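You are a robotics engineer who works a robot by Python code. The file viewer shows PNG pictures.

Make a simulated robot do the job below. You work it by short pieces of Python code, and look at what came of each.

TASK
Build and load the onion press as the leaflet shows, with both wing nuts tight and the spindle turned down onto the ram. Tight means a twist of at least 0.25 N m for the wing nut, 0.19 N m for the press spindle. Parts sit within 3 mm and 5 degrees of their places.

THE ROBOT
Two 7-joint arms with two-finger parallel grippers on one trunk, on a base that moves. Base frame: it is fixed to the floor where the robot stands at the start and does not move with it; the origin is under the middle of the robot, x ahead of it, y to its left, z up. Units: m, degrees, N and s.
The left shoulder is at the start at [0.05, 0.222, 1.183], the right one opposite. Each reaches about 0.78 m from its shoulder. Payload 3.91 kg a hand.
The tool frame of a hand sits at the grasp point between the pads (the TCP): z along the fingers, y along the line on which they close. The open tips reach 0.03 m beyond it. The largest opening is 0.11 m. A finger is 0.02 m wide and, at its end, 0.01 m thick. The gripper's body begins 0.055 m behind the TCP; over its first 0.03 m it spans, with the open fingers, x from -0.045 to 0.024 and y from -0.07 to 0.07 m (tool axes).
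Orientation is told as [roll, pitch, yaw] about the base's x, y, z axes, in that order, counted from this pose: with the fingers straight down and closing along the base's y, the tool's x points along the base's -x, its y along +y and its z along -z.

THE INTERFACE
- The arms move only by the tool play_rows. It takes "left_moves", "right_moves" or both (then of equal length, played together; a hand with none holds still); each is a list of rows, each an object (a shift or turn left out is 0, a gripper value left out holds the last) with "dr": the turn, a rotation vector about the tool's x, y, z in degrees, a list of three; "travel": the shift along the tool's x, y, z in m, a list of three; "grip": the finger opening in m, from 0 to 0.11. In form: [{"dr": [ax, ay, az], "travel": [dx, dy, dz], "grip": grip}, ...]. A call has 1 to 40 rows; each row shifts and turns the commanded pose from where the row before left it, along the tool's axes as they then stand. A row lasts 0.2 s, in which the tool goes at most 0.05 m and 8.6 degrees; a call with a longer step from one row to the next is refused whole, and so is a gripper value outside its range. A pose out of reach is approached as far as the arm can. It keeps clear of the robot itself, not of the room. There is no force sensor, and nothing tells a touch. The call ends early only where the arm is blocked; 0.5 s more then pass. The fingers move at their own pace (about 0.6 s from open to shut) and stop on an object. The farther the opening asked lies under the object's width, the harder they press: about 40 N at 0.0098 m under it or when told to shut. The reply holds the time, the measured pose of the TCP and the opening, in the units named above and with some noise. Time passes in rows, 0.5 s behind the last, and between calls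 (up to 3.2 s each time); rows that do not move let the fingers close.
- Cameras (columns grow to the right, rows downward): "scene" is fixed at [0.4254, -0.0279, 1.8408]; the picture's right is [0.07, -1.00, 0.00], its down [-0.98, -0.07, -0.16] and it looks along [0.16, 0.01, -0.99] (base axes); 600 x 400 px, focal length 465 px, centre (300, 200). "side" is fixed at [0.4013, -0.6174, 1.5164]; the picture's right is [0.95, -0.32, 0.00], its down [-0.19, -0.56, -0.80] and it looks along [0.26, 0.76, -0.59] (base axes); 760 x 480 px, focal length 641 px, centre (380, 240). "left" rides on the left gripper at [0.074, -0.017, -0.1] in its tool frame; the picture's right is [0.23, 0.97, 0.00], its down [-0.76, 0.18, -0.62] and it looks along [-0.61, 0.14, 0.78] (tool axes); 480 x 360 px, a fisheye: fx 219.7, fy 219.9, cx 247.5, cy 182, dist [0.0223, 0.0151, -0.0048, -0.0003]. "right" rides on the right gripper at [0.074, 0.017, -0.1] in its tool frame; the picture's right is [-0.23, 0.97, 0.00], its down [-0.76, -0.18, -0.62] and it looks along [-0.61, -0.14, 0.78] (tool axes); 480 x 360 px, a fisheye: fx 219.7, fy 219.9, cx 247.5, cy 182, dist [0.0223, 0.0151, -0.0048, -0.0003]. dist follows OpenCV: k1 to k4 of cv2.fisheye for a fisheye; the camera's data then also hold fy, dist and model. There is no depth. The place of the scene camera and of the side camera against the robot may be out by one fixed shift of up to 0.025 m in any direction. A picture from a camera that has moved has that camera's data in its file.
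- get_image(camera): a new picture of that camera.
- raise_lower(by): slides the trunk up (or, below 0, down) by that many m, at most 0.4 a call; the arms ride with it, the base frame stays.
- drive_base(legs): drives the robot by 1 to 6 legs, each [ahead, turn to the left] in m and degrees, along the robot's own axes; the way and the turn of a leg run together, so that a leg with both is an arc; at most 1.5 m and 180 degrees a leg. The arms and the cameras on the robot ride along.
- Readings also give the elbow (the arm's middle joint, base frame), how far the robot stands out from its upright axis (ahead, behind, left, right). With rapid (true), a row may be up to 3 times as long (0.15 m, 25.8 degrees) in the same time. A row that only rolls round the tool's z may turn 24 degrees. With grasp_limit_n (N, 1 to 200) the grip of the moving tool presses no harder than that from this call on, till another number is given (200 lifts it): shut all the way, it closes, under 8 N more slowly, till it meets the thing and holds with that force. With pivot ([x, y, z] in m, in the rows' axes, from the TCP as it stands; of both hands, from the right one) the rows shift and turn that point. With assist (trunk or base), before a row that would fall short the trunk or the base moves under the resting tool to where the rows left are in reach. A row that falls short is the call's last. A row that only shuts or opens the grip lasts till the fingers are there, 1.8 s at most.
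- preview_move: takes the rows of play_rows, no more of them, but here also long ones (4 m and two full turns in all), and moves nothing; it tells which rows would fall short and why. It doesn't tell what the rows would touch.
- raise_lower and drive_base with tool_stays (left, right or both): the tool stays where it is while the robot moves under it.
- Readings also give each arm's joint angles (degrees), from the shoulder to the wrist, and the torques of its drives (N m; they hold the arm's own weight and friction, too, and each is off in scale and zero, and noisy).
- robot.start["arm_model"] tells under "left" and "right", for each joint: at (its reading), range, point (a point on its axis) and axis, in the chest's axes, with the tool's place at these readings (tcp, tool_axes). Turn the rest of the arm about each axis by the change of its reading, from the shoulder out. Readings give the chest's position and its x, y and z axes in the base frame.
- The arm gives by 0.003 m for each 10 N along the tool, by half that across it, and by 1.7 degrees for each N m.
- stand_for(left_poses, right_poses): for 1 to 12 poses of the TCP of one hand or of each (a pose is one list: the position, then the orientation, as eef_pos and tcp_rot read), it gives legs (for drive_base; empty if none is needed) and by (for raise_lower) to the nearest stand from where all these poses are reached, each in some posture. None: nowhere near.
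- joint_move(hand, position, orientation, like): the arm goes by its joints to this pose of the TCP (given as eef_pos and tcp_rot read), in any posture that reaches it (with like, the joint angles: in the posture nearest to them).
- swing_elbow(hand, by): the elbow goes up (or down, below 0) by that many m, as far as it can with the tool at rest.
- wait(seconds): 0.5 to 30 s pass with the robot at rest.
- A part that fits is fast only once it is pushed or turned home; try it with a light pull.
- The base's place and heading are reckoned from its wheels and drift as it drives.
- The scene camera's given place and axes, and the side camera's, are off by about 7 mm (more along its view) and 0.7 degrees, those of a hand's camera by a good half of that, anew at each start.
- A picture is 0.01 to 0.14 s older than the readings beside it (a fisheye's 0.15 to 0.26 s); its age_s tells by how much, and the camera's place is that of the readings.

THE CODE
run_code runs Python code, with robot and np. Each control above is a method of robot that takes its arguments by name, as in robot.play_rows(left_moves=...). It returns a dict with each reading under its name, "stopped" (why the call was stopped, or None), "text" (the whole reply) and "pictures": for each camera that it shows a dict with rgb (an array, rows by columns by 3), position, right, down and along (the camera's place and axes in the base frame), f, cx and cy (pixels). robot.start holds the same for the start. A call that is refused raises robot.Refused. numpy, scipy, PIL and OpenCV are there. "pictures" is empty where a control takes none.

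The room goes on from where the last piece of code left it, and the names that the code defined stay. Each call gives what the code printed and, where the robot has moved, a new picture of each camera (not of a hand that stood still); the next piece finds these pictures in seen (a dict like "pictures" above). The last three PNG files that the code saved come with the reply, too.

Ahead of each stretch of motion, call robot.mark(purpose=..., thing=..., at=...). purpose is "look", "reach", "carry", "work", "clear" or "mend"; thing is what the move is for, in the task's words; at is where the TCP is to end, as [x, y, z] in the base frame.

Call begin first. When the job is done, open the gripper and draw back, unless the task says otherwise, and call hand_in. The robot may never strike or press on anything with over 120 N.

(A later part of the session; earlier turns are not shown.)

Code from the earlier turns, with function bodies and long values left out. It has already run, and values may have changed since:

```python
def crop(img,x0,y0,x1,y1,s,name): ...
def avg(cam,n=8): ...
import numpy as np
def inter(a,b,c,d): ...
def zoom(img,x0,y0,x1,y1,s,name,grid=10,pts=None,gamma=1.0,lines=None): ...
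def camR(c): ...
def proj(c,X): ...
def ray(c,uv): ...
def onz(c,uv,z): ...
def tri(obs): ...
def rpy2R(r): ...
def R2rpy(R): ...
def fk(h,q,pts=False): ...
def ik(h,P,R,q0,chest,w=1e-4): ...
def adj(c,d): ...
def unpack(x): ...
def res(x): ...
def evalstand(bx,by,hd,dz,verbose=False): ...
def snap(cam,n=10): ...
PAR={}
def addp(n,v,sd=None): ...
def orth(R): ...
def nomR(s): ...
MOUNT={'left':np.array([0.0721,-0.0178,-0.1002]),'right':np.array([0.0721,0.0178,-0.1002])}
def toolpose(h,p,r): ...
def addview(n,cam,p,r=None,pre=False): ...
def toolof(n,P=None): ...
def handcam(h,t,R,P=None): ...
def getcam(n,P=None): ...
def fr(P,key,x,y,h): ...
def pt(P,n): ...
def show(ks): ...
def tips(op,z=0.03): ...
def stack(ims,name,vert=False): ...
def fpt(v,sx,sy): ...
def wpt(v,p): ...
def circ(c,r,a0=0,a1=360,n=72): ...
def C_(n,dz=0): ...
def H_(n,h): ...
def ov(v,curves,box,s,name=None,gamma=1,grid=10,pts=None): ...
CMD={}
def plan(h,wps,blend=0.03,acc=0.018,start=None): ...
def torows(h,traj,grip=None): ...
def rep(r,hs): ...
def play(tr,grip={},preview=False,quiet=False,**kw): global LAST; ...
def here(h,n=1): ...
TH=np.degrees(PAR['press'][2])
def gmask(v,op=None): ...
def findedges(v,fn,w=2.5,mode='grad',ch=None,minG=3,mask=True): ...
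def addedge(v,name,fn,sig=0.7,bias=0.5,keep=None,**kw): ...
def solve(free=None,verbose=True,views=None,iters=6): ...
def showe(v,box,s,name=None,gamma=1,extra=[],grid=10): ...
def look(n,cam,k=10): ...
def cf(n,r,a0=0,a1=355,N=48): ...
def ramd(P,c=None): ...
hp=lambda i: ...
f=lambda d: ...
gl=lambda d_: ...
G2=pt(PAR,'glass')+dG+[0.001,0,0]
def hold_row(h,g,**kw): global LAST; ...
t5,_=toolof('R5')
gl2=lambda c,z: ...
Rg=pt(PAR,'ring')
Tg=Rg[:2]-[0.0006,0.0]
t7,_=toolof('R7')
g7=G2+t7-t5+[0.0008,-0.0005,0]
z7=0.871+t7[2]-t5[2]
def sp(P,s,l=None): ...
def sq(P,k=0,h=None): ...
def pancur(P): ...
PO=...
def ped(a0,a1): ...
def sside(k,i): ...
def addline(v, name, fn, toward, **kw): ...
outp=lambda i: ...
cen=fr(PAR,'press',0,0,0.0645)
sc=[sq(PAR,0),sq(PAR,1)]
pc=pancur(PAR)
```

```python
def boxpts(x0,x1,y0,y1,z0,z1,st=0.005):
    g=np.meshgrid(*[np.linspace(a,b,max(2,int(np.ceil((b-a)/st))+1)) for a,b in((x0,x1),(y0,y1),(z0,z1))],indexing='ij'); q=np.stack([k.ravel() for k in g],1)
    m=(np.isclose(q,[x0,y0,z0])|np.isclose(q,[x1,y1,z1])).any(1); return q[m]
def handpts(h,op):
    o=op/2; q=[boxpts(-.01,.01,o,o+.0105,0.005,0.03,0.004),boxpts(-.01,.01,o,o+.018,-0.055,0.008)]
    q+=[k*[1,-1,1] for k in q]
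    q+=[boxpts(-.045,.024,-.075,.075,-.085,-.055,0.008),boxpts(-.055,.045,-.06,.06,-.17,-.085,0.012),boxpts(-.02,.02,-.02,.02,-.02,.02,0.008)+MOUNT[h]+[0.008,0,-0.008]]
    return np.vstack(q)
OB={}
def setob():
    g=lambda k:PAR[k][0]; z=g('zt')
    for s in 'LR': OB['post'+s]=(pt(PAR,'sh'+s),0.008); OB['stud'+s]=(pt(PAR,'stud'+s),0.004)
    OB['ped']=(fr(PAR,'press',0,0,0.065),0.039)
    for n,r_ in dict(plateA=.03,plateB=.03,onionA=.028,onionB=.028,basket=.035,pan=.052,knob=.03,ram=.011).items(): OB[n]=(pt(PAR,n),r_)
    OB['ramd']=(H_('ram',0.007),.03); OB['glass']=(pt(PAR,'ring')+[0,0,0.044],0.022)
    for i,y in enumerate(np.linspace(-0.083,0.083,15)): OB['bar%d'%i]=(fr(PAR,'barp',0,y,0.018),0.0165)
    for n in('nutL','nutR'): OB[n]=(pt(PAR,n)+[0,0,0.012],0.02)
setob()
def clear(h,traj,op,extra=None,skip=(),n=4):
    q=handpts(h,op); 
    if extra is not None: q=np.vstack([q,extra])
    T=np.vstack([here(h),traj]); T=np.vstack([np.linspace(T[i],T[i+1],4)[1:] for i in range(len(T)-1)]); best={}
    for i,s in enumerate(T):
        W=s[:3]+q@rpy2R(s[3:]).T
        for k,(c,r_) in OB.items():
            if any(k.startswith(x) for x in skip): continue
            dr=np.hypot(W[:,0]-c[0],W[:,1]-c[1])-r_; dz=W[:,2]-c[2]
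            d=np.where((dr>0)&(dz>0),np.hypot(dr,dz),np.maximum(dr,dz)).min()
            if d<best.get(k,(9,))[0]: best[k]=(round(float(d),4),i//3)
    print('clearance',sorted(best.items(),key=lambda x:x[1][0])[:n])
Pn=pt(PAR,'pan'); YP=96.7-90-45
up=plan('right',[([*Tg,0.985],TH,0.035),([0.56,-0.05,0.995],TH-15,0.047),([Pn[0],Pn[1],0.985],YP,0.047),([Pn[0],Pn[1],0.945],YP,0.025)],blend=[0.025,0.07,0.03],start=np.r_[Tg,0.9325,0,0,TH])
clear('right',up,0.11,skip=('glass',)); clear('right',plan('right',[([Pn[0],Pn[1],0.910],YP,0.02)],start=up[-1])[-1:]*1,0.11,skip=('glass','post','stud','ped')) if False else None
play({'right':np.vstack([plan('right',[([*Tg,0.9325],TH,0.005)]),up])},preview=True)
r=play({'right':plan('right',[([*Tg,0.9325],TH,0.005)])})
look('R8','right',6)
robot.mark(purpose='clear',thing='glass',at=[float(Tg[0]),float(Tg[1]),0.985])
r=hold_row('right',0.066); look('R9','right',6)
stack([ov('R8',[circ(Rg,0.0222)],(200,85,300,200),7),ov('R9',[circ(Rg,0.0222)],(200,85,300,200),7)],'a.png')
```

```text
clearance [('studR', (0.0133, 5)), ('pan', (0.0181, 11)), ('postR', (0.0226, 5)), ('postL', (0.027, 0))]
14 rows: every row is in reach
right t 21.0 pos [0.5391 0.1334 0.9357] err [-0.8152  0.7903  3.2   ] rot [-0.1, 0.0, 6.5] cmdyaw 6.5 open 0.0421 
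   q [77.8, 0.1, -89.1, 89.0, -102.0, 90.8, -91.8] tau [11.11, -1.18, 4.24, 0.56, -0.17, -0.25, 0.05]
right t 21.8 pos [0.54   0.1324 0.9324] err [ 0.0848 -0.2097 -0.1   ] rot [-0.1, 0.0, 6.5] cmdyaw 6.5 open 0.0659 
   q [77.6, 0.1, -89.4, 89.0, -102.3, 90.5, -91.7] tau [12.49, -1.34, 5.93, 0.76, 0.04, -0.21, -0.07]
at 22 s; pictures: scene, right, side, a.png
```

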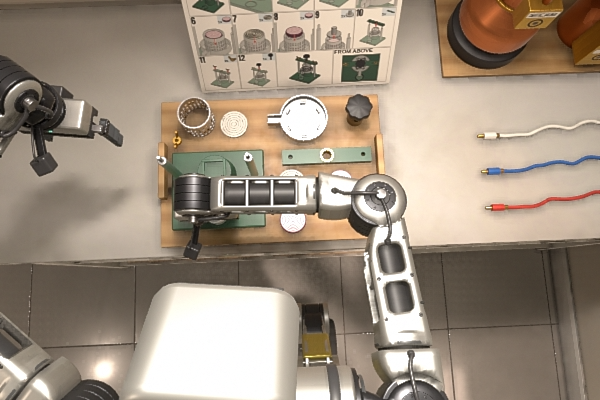

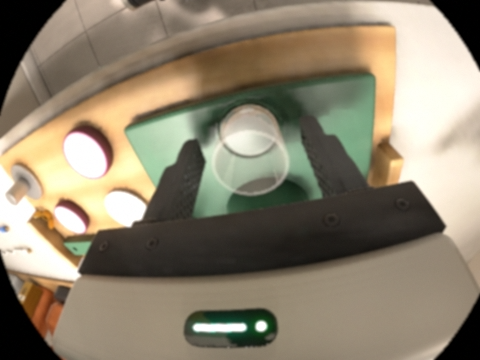

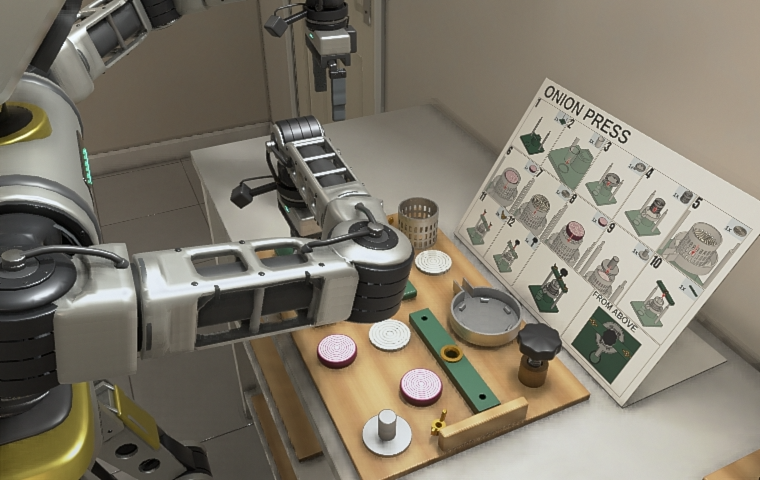

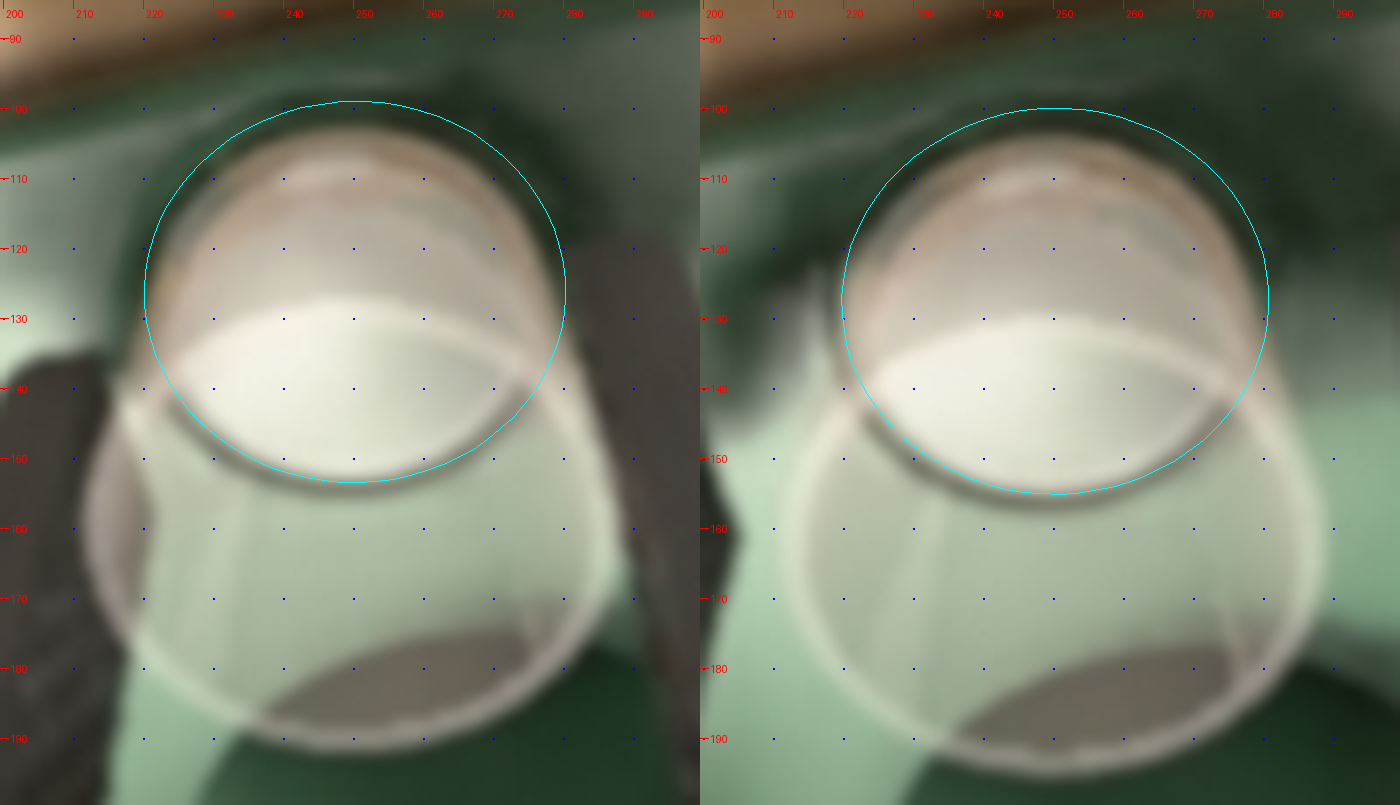

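```python
up=plan('right',[([*Tg,0.985],TH,0.035),([0.555,-0.06,0.995],TH-15,0.047),([Pn[0],Pn[1],0.985],YP,0.047),([Pn[0],Pn[1],0.945],YP,0.025)],blend=[0.025,0.07,0.03])
clear('right',up,0.11,skip=('glass',))
robot.mark(purpose='reach',thing='drip pan',at=[float(Pn[0]),float(Pn[1]),0.91])
r=play({'right':up},{'right':{3:0.11}})
look('R10','right'); look('L10','left'); look('S10','side',6); look('C10','scene',6)
gr=[circ(Rg+[0,0,0.043],0.0213),circ(Rg-[0,0,0.001],0.0203),circ(Rg,0.0222)]
ov('R10',pancur(PAR)+[circ(C_('bush'),0.012),circ(C_('plateA'),0.0295)],(130,30,400,230),5,'a.png',pts=[pt(PAR,k) for k in('holeL','holeR','knob')])
stack([ov('S10',[],(285,230,335,295),10),ov('S10',gr,(285,230,335,295),10),ov('C10',gr,(198,195,238,235),12)],'b.png')
```

```text
clearance [('pan', (0.0181, 12)), ('studR', (0.0221, 5)), ('postL', (0.027, 0)), ('postR', (0.027, 0))]
right t 24.8 pos [ 0.7635 -0.0297  0.9463] err [0.5826 0.6873 1.3   ] rot [0.0, 0.0, -38.2] cmdyaw -38.3 open 0.1095 
   q [80.9, 13.9, -83.1, 55.2, -99.9, 88.8, -94.9] tau [16.28, 0.17, 4.33, 1.61, 0.08, -0.16, 0.03]
at 25 s; pictures: scene, right, side, a.png, b.png
```

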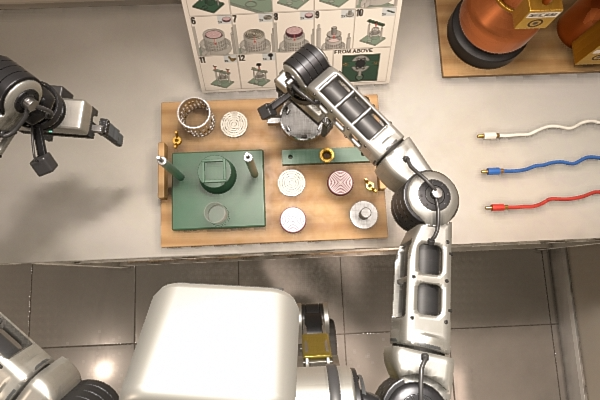

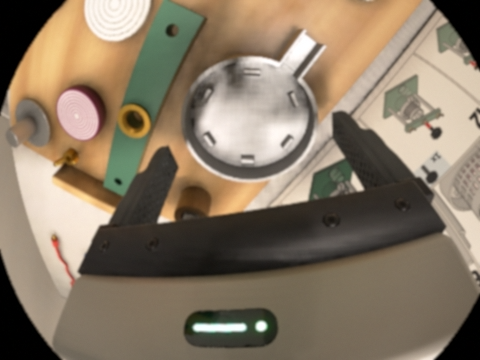

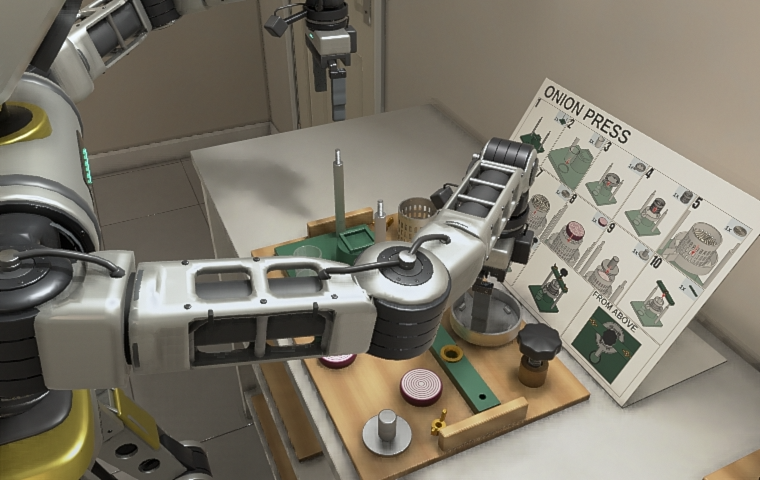

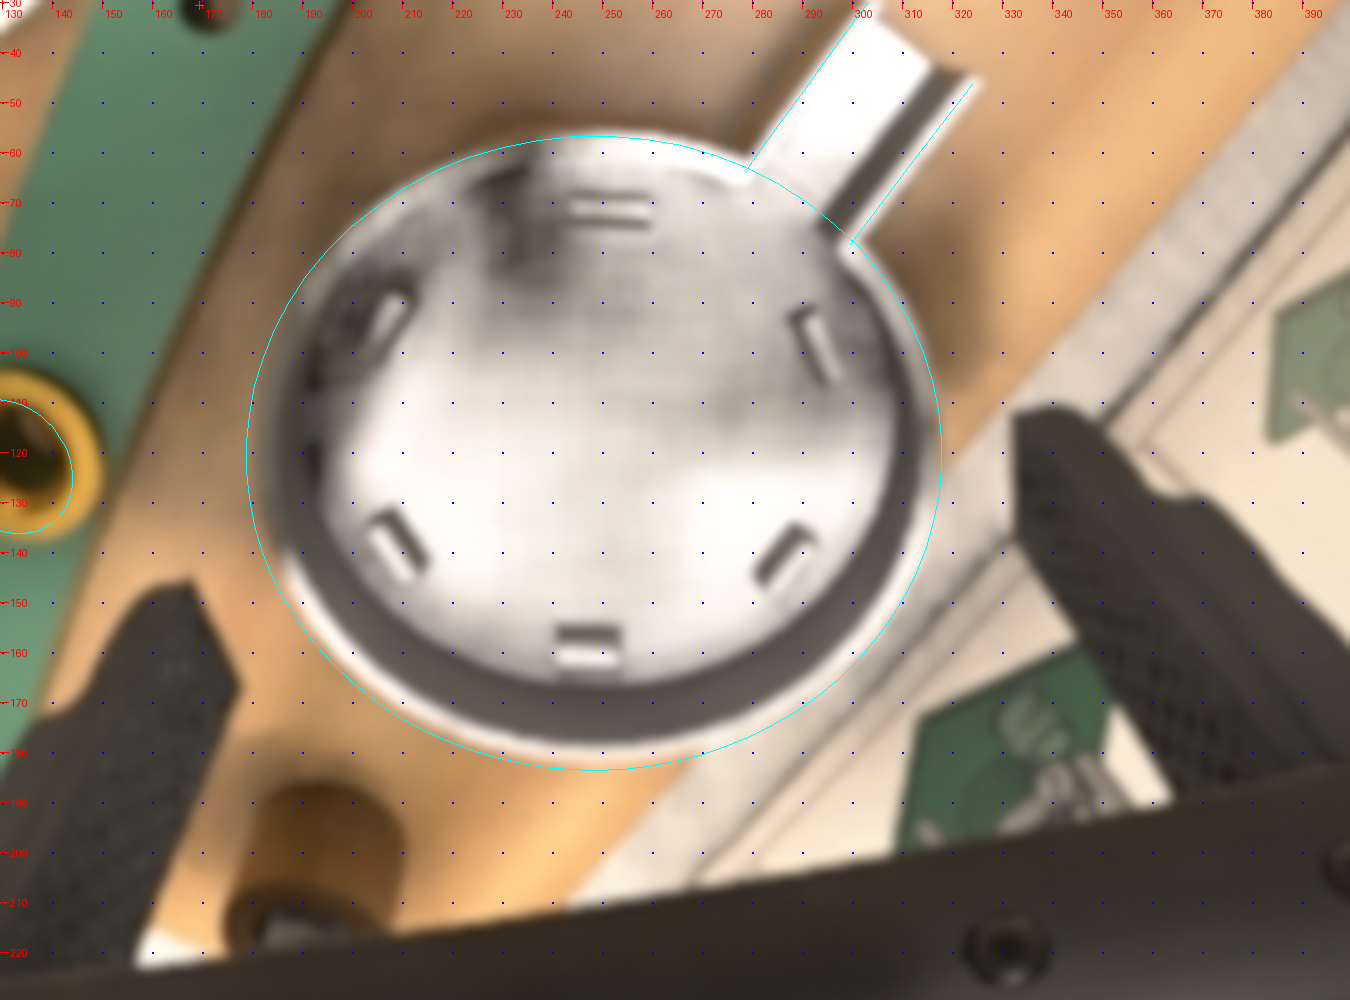

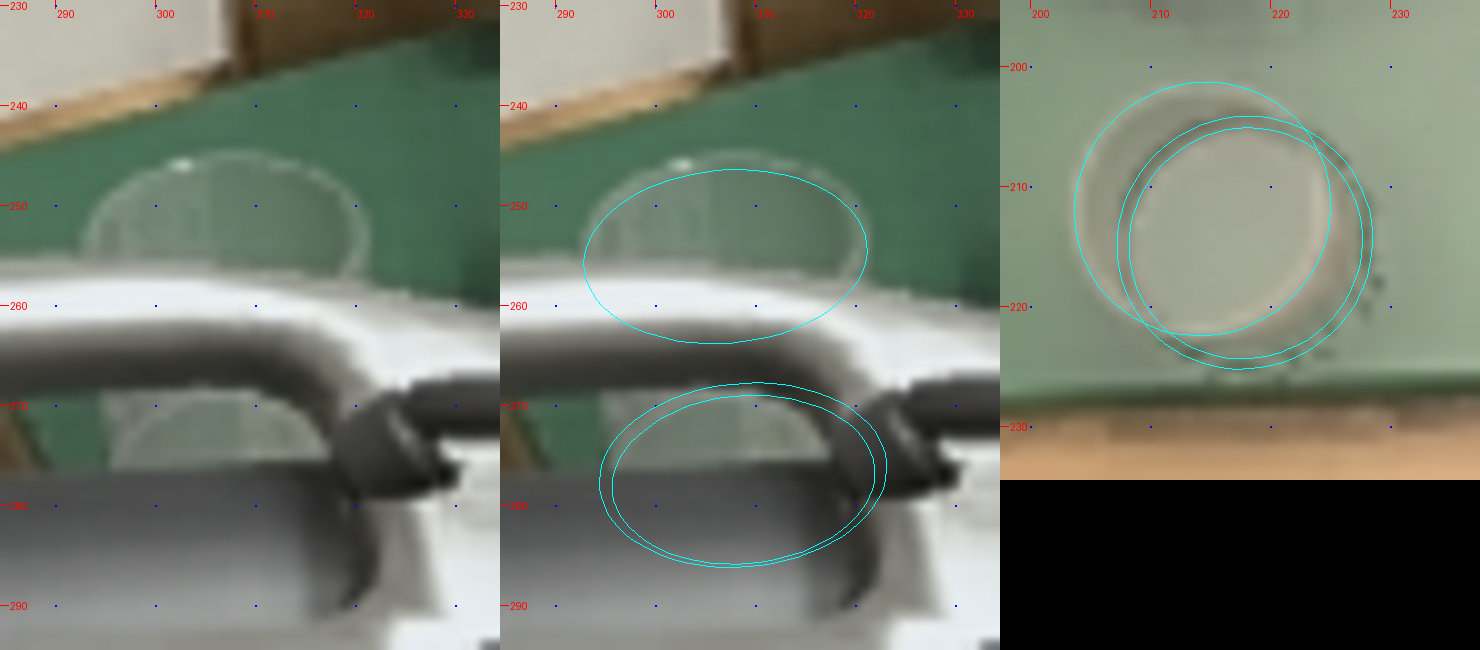

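```python
v='R10'
addp('rpanin',0.048,0.002); addp('rbush',0.0155,0.002)
addedge(v,'pan',cf('pan','rpan',N=72),mode='down',w=2.5,minG=8,keep=lambda e:~((e[:,0]>272)&(e[:,0]<306)&(e[:,1]<85))&~((e[:,0]<200)&(e[:,1]<140))&~((e[:,0]>265)&(e[:,1]>85)))
addedge(v,'panin',cf('pan','rpanin',N=72),mode='up',w=3,minG=8,keep=lambda e:(e[:,1]>125)|((e[:,0]>300)&(e[:,1]>88)))
addedge('S0','panin',cf('pan','rpanin',N=72),mode='up',w=1.5,minG=8,keep=lambda e:(e[:,1]<315)&~((e[:,0]>458)&(e[:,0]<476)))
addedge(v,'plateB',cf('plateB','rplate'),mode='down',ch=[0,0,1],w=3,minG=8)
addedge(v,'onionB',cf('onionB','ronion'),mode='down',ch=[0,1,0],w=3,minG=8)
for k in('R10','S0','L1'): addedge(k,'bush',cf('bush','rbush'),mode='down',ch=[1,0,0],w=3 if k=='R10' else 1.5,minG=6)
for s_ in(1,-1):
    addedge(v,'sp%d'%s_,lambda P,c=None,s_=s_:np.linspace(sp(P,s_,0.055),sp(P,s_,0.074),12),mode='bright',w=2.5,bias=0.1,minG=5) if s_==-1 else None
solve(); show(['press','zt','pan','rpan','rpanin','panyaw','spout','barp','hbar','hbush','rbush','hplate','honion','cam_right','v_R10'])
print(np.degrees(PAR['panyaw']),toolof(v)[0],CMD['right'][0])
showe('R10',(0,0,340,215),5,'a.png',extra=pancur(PAR)+[circ(pt(PAR,k),0.0045) for k in('holeL','holeR','nutR')]+[circ(pt(PAR,'ram'),0.0105),ramd(PAR)])
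```

```text
rms 0.42 n 2360 it 3
press [0.6245 0.1425 0.1136] +- [0.0004 0.0003 0.0025]
zt [0.867] +- [0.0011]
pan [ 0.7632 -0.0301  0.0293] +- [0.0005 0.0003 0.0008]
rpan [0.0511] +- [0.0003]
rpanin [0.0477] +- [0.0004]
panyaw [1.6925] +- [0.0051]
spout [0.0772 0.0085] +- [0.0006 0.0003]
barp [ 0.686  -0.0853  0.1163] +- [0.0004 0.0003 0.0044]
hbar [0.0171] +- [0.0009]
hbush [0.021] +- [0.0007]
rbush [0.015] +- [0.0004]
hplate [0.0086] +- [0.0007]
honion [0.0146] +- [0.0007]
cam_right [-0.003   0.004   0.0073 -0.0044  0.0053 -0.0025] +- [0.0003 0.0004 0.0007 0.0015 0.0013 0.0011]
v_R10 [ 0.     -0.0004  0.0007 -0.0005  0.0004  0.0005] +- [0.0003 0.0003 0.0003 0.0011 0.0011 0.001 ]
[96.9721] [ 0.7631 -0.0299  0.9463] [ 0.7629 -0.0304  0.945 ]
at 25 s; pictures: a.png
```

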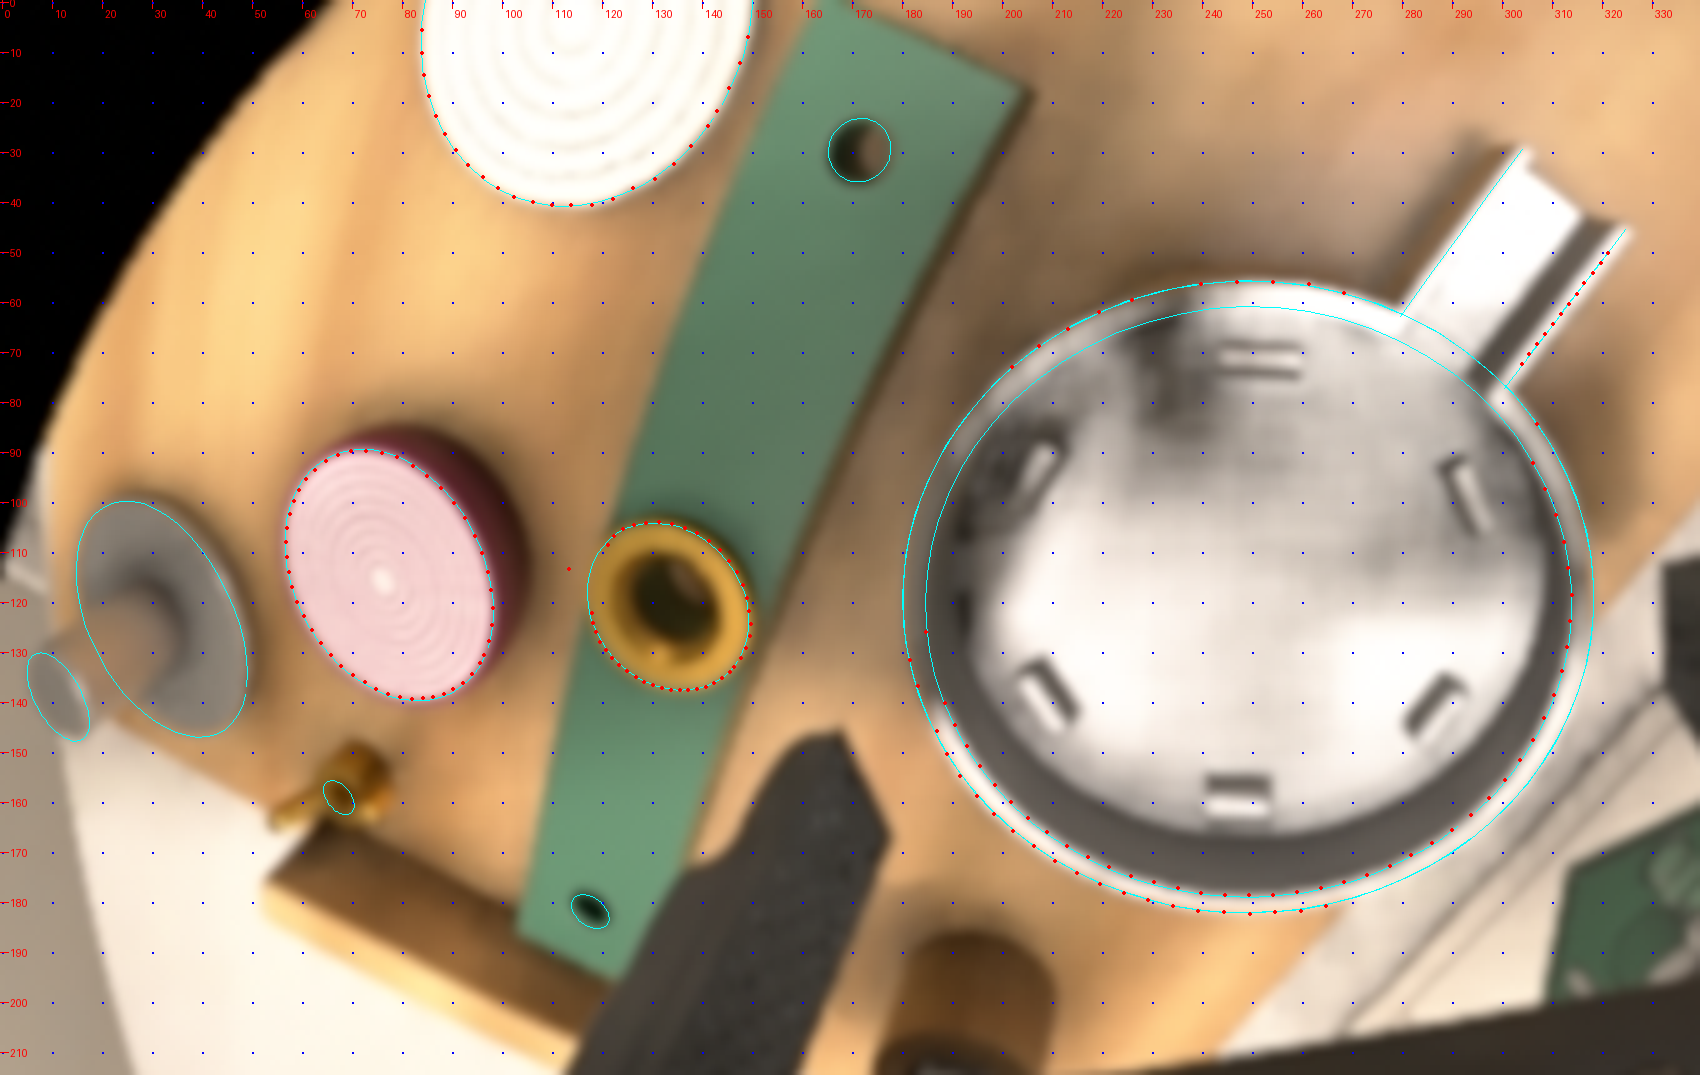

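```python
Pn=pt(PAR,'pan'); t1=plan('right',[([Pn[0]-0.0002,Pn[1]-0.0003,0.907],YP,0.018)]); clear('right',t1,0.11)
r=play({'right':t1}); look('R11','right',6)
r=hold_row('right',0.093); look('R12','right')
stack([ov('R11',pancur(PAR),(150,45,350,225),4),ov('R12',pancur(PAR),(150,45,350,225),4)],'a.png')
print(toolof('R11')[0],toolof('R12')[0])
```

```text
clearance [('pan', (0.003, 1)), ('bar8', (0.014, 2)), ('bar7', (0.0143, 2)), ('bar6', (0.0176, 3))]
right t 26.1 pos [ 0.7621 -0.03    0.9072] err [-0.9236  0.4344  0.2   ] rot [0.1, 0.0, -38.2] cmdyaw -38.3 open 0.1095 
   q [77.5, 13.1, -84.5, 53.0, -101.3, 84.7, -95.9] tau [16.07, -0.09, 4.6, 1.43, 0.16, -0.02, 0.04]
right t 26.6 pos [ 0.7622 -0.0301  0.9071] err [-0.8236  0.3344  0.1   ] rot [0.1, 0.0, -38.2] cmdyaw -38.3 open 0.1017 
   q [77.5, 13.1, -84.5, 53.0, -101.3, 84.7, -95.8] tau [16.12, -0.08, 4.64, 1.35, 0.19, -0.02, 0.0]
[ 0.7615 -0.0291  0.9072] [ 0.7616 -0.0292  0.9071]
at 27 s; pictures: scene, right, side, a.png
```

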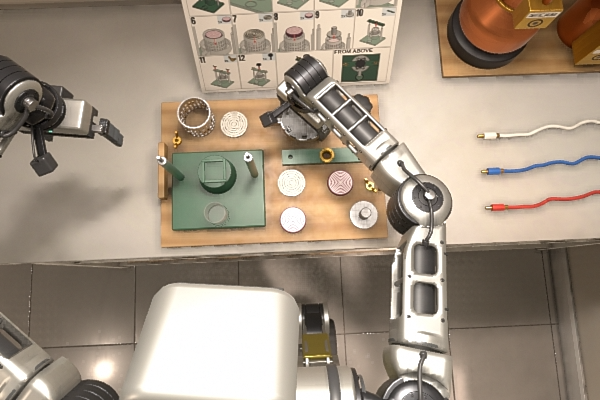

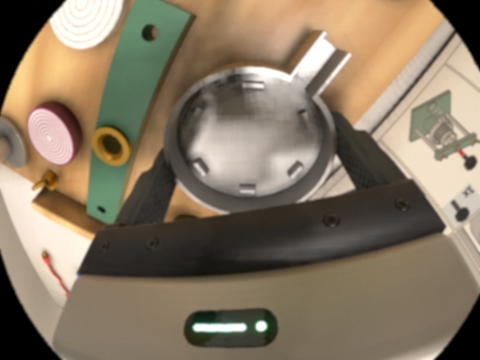

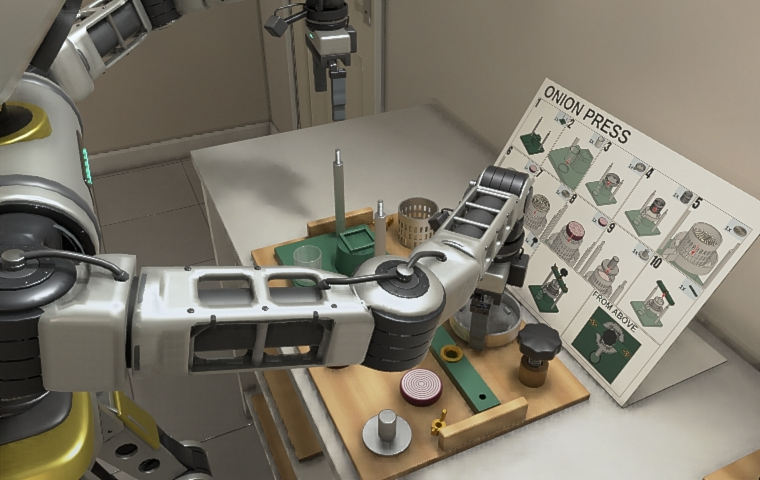

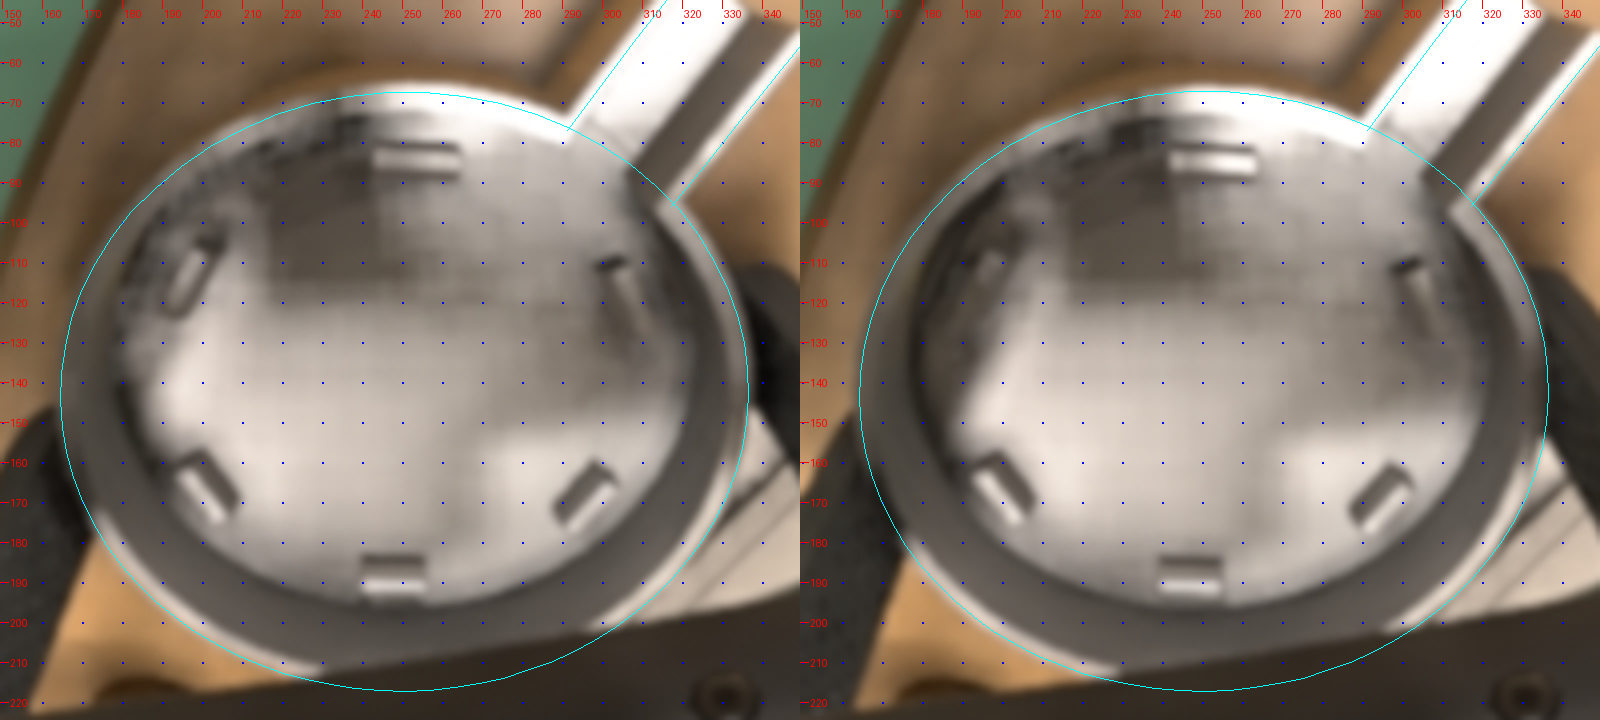

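```python
for v in('R11','R12'):
    addedge(v,'plateB',cf('plateB','rplate'),mode='down',ch=[0,0,1],w=3,minG=8)
    addedge(v,'onionB',cf('onionB','ronion'),mode='down',ch=[0,1,0],w=3,minG=8)
    addedge(v,'bush',cf('bush','rbush'),mode='down',ch=[1,0,0],w=3,minG=6)
addp('rhole',0.0045,0.001)
for v in('R10','R11','R12'):
    addedge(v,'holeL',cf('holeL','rhole',N=16),mode='up',ch=[0,1,0],w=2.5,minG=4,bias=0.3)
v='R11'
kin=lambda e:(e[:,1]>172)|((e[:,0]>312)&(e[:,1]>102))
kout=lambda e:((e[:,1]<80)&(e[:,0]<285)&(e[:,0]>210))|((e[:,1]>185)&(e[:,0]<250))
addedge(v,'pan',cf('pan','rpan',N=72),mode='down',w=3,minG=8,keep=kout)
addedge(v,'panin',cf('pan','rpanin',N=72),mode='up',w=3,minG=6,keep=kin)
addedge(v,'sp',lambda P,c=None:np.linspace(sp(P,-1,0.055),sp(P,-1,0.074),12),mode='bright',w=2.5,bias=0.1,minG=5)
solve(); show(['press','zt','pan','rpan','rpanin','panyaw','barp','hbar','rhole','half','hplate','cam_right','v_R11','v_R12'])
def inhand(v,key,r,a0=0,a1=355,N=72,dz=0):
    def f(P,c=None):
        t,R=toolof(v,P); return t+circ(P[key]+[0,0,dz],P[r][0],a0,a1,N)@R.T
    return f
t,R=toolof('R12'); addp('ih_pan',R.T@(pt(PAR,'pan')-t),[0.003,0.003,0.0004]); print('prior',PAR['ih_pan']); addp('ih_pany',np.radians(180+YP)-PAR['panyaw'][0],0.05)
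def spt(P,s,l):
    a=-P['ih_pany'][0]; w=P['spout'][1]; t,R=toolof('R12',P)
    return t+R@(P['ih_pan']+np.array([np.cos(a)*l-np.sin(a)*w*s,-(np.sin(a)*l+np.cos(a)*w*s),0]))
v='R12'
addedge(v,'pan',inhand(v,'ih_pan','rpan'),mode='down',w=3,minG=8,keep=kout); addedge(v,'panin',inhand(v,'ih_pan','rpanin'),mode='up',w=3,minG=6,keep=kin)
addedge(v,'sp',lambda P,c=None:np.linspace(spt(P,-1,0.055),spt(P,-1,0.074),12),mode='bright',w=2.5,bias=0.1,minG=5)
solve(); show(['ih_pan','ih_pany']); print(np.degrees(PAR['ih_pany']),np.degrees(PAR['panyaw']))
showe('R12',(0,0,370,225),4,'a.png')
```

```text
rms 0.4 n 2686 it 2
press [0.6243 0.1426 0.1134] +- [0.0004 0.0003 0.0024]
zt [0.8675] +- [0.001]
pan [ 0.7629 -0.0297  0.0291] +- [0.0004 0.0003 0.0008]
rpan [0.0511] +- [0.0002]
rpanin [0.0477] +- [0.0003]
panyaw [1.6928] +- [0.0048]
barp [ 0.6858 -0.0849  0.1139] +- [0.0003 0.0003 0.0024]
hbar [0.0169] +- [0.0008]
rhole [0.0046] +- [0.0001]
half [0.078] +- [0.0002]
hplate [0.0086] +- [0.0007]
cam_right [-0.0032  0.004   0.0074 -0.0045  0.0067 -0.002 ] +- [0.0003 0.0004 0.0007 0.0014 0.0012 0.0011]
v_R11 [ 0.0005 -0.0004 -0.0004  0.0002 -0.0008 -0.0001] +- [0.0002 0.0002 0.0002 0.0011 0.0011 0.0009]
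v_R12 [ 0.0002 -0.0002 -0.0003  0.0004 -0.0008  0.0001] +- [0.0002 0.0003 0.0003 0.0011 0.0011 0.001 ]
prior [-0.001   0.0003  0.0103]
rms 0.4 n 2730 it 2
ih_pan [-0.0011 -0.0003  0.0103] +- [0.0003 0.0002 0.0004]
ih_pany [0.7806] +- [0.0058]
[44.7252] [96.9645]
at 27 s; pictures: a.png
```

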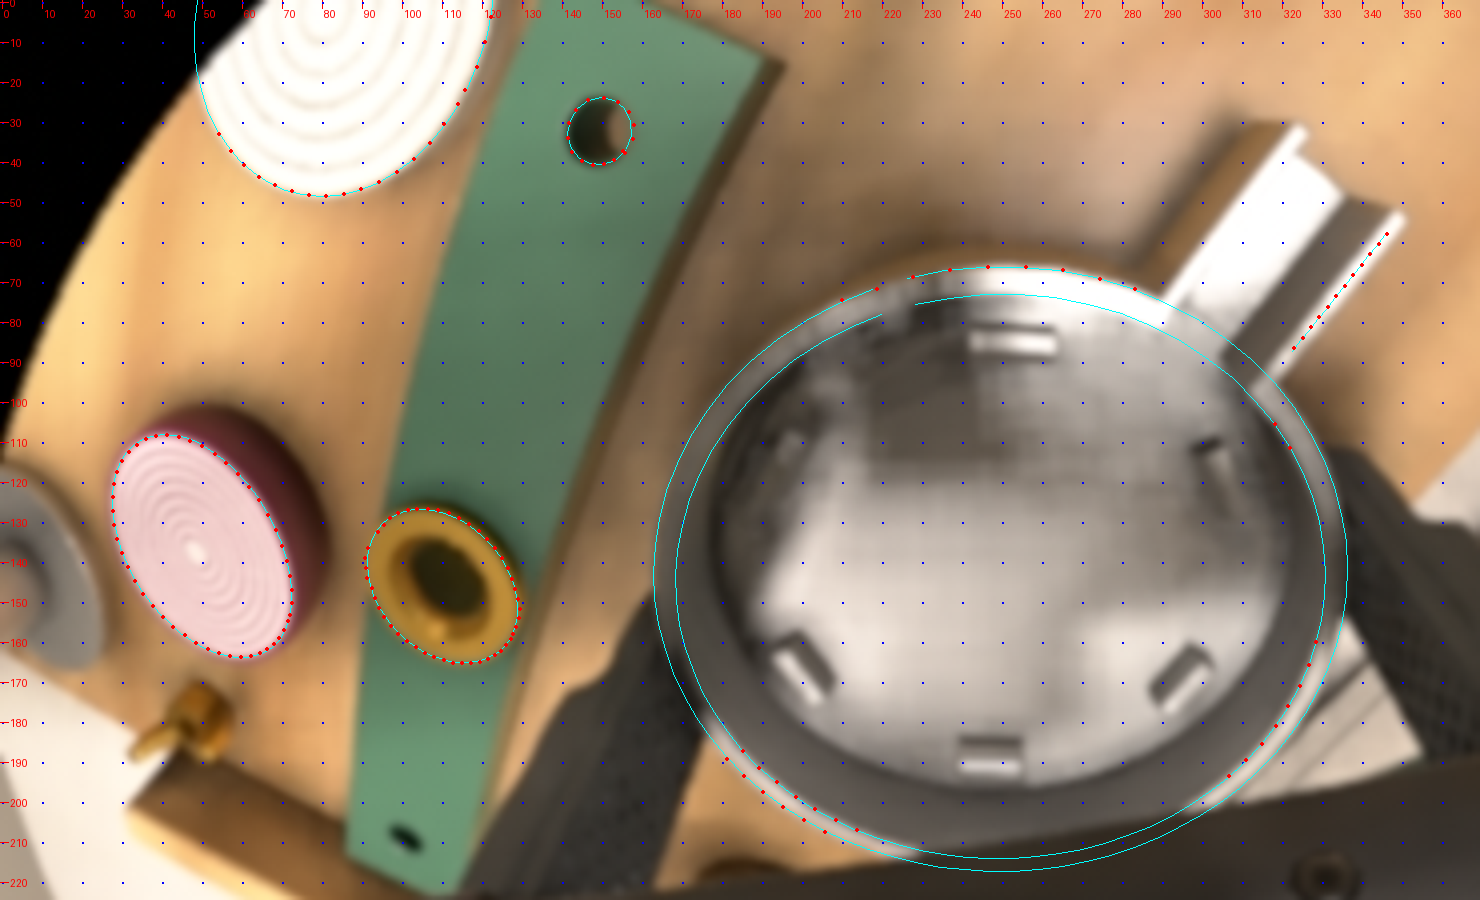

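```python
def cylpts(c,r,z0,z1,n=48): return np.vstack([circ([c[0],c[1],z],rr,0,360,n) for z in np.linspace(z0,z1,3) for rr in(r,r*0.6)])
def target(ih,xy,yaw): return np.array(xy[:2])-(rpy2R([0,0,yaw])@np.r_[ih[:2],0])[:2]
a_=PAR['ih_pany'][0]; spo=np.array([[np.cos(a_)*l+np.sin(a_)*w,np.sin(a_)*l-np.cos(a_)*w,z] for l in(0.06,0.07,0.078) for w in(-.01,0,.01) for z in(0.01,0.032)])
load=np.vstack([cylpts([0,0],0.0515,0.01,0.032),cylpts([0,0],0.027,0.032,0.038),spo])
YQ=np.degrees(PAR['press'][2])+44.9; PCn=PAR['press'][:2]; Tp=target(PAR['ih_pan'],PCn,YQ); c0=CMD['right'][0]
t1=plan('right',[([c0[0],c0[1],0.99],YP,0.035),([0.725,0.015,1.115],YP+30,0.047),([*Tp,1.115],YQ,0.047),([*Tp,0.982],YQ,0.03)],blend=[0.04,0.06,0.045])
clear('right',t1,0.102,extra=load,skip=('pan',),n=6); play({'right':t1},preview=True)
print(t1.round(3))
```

```text
clearance [('studL', (0.0075, 17)), ('postL', (0.0108, 18)), ('ped', (0.0112, 18)), ('bar11', (0.0155, 0)), ('bar10', (0.0161, 0)), ('bar8', (0.0165, 0))]
19 rows: every row is in reach
[[  0.763  -0.03    0.916   0.      0.    -38.3  ]
 [  0.763  -0.03    0.943   0.      0.    -38.3  ]
 [  0.762  -0.029   0.978   0.      0.    -37.315]
 [  0.755  -0.02    1.018   0.      0.    -31.601]
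 [  0.744  -0.008   1.051   0.      0.    -23.559]
 [  0.734   0.004   1.084   0.      0.    -15.517]
 [  0.723   0.018   1.106   0.      0.     -7.475]
 [  0.71    0.034   1.115   0.      0.      0.567]
 [  0.696   0.051   1.115   0.      0.      8.609]
 [  0.683   0.068   1.115   0.      0.     16.652]
 [  0.669   0.085   1.115   0.      0.     24.694]
 [  0.655   0.102   1.115   0.      0.     32.736]
 [  0.641   0.119   1.115   0.      0.     40.778]
 [  0.628   0.136   1.108   0.      0.     48.469]
 [  0.623   0.142   1.076   0.      0.     51.362]
 [  0.623   0.142   1.046   0.      0.     51.396]
 [  0.623   0.142   1.017   0.      0.     51.396]
 [  0.623   0.142   0.991   0.      0.     51.396]
 [  0.623   0.142   0.982   0.      0.     51.396]]
at 27 s; pictures: scene, side
```

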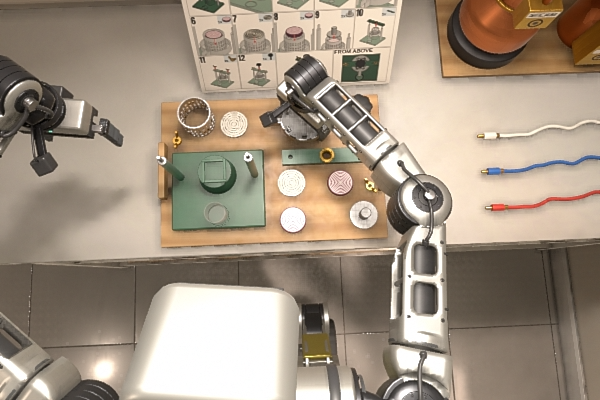

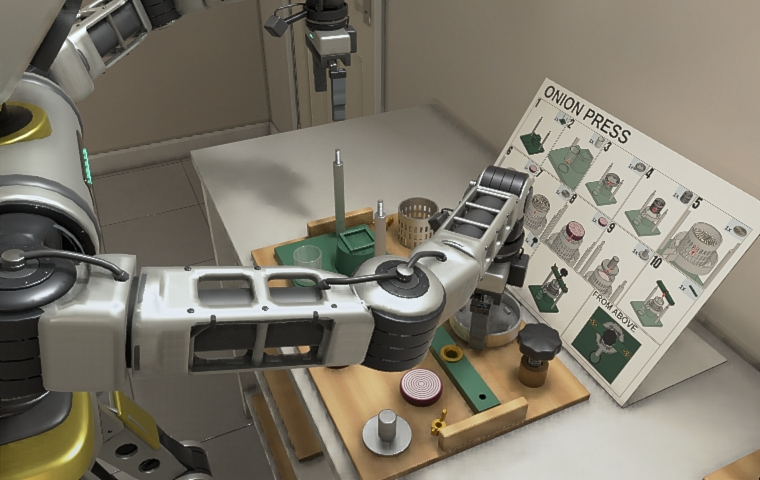

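```python
robot.mark(purpose='carry',thing='drip pan',at=[float(Tp[0]),float(Tp[1]),0.963])
r=play({'right':t1}); look('R13','right'); look('L13','left')
v='R13'; t,R=toolof(v); print(t,R2rpy(R))
ih=[inhand(v,'ih_pan','rpan')(PAR),inhand(v,'ih_pan','rpanin')(PAR)]
base=lambda:np.vstack([np.linspace(pt(PAR,a),pt(PAR,b),20) for a,b in(('baseFL','baseFR'),('baseFR','baseBR'))])
st=[circ(pt(PAR,k),0.0075) for k in('shL','shR')]+[circ(pt(PAR,k),0.004) for k in('studL','studR')]
ov(v,ih+st+[base(),circ(pt(PAR,'ring')+[0,0,0.0455],0.0213),circ(C_('plateB'),0.0295),circ(C_('onionA'),0.026),circ(C_('plateA'),0.0295)],(0,0,480,260),3,'a.png')
ov('L13',ih+st+[sq(PAR,0)],(20,0,190,130),7,'b.png')
```

```text
right t 30.8 pos [0.6247 0.1431 0.9811] err [ 1.2916  1.161  -0.9   ] rot [0.2, 0.2, 51.2] cmdyaw 51.4 open 0.1017 
   q [85.9, -3.7, -87.7, 68.7, -94.5, 90.9, -152.8] tau [14.94, -0.85, 5.93, 0.26, 0.13, -0.1, -0.03]
[0.6247 0.1425 0.9815] [ 0.2193  0.1467 51.1828]
at 31 s; pictures: scene, right, side, a.png, b.png
```

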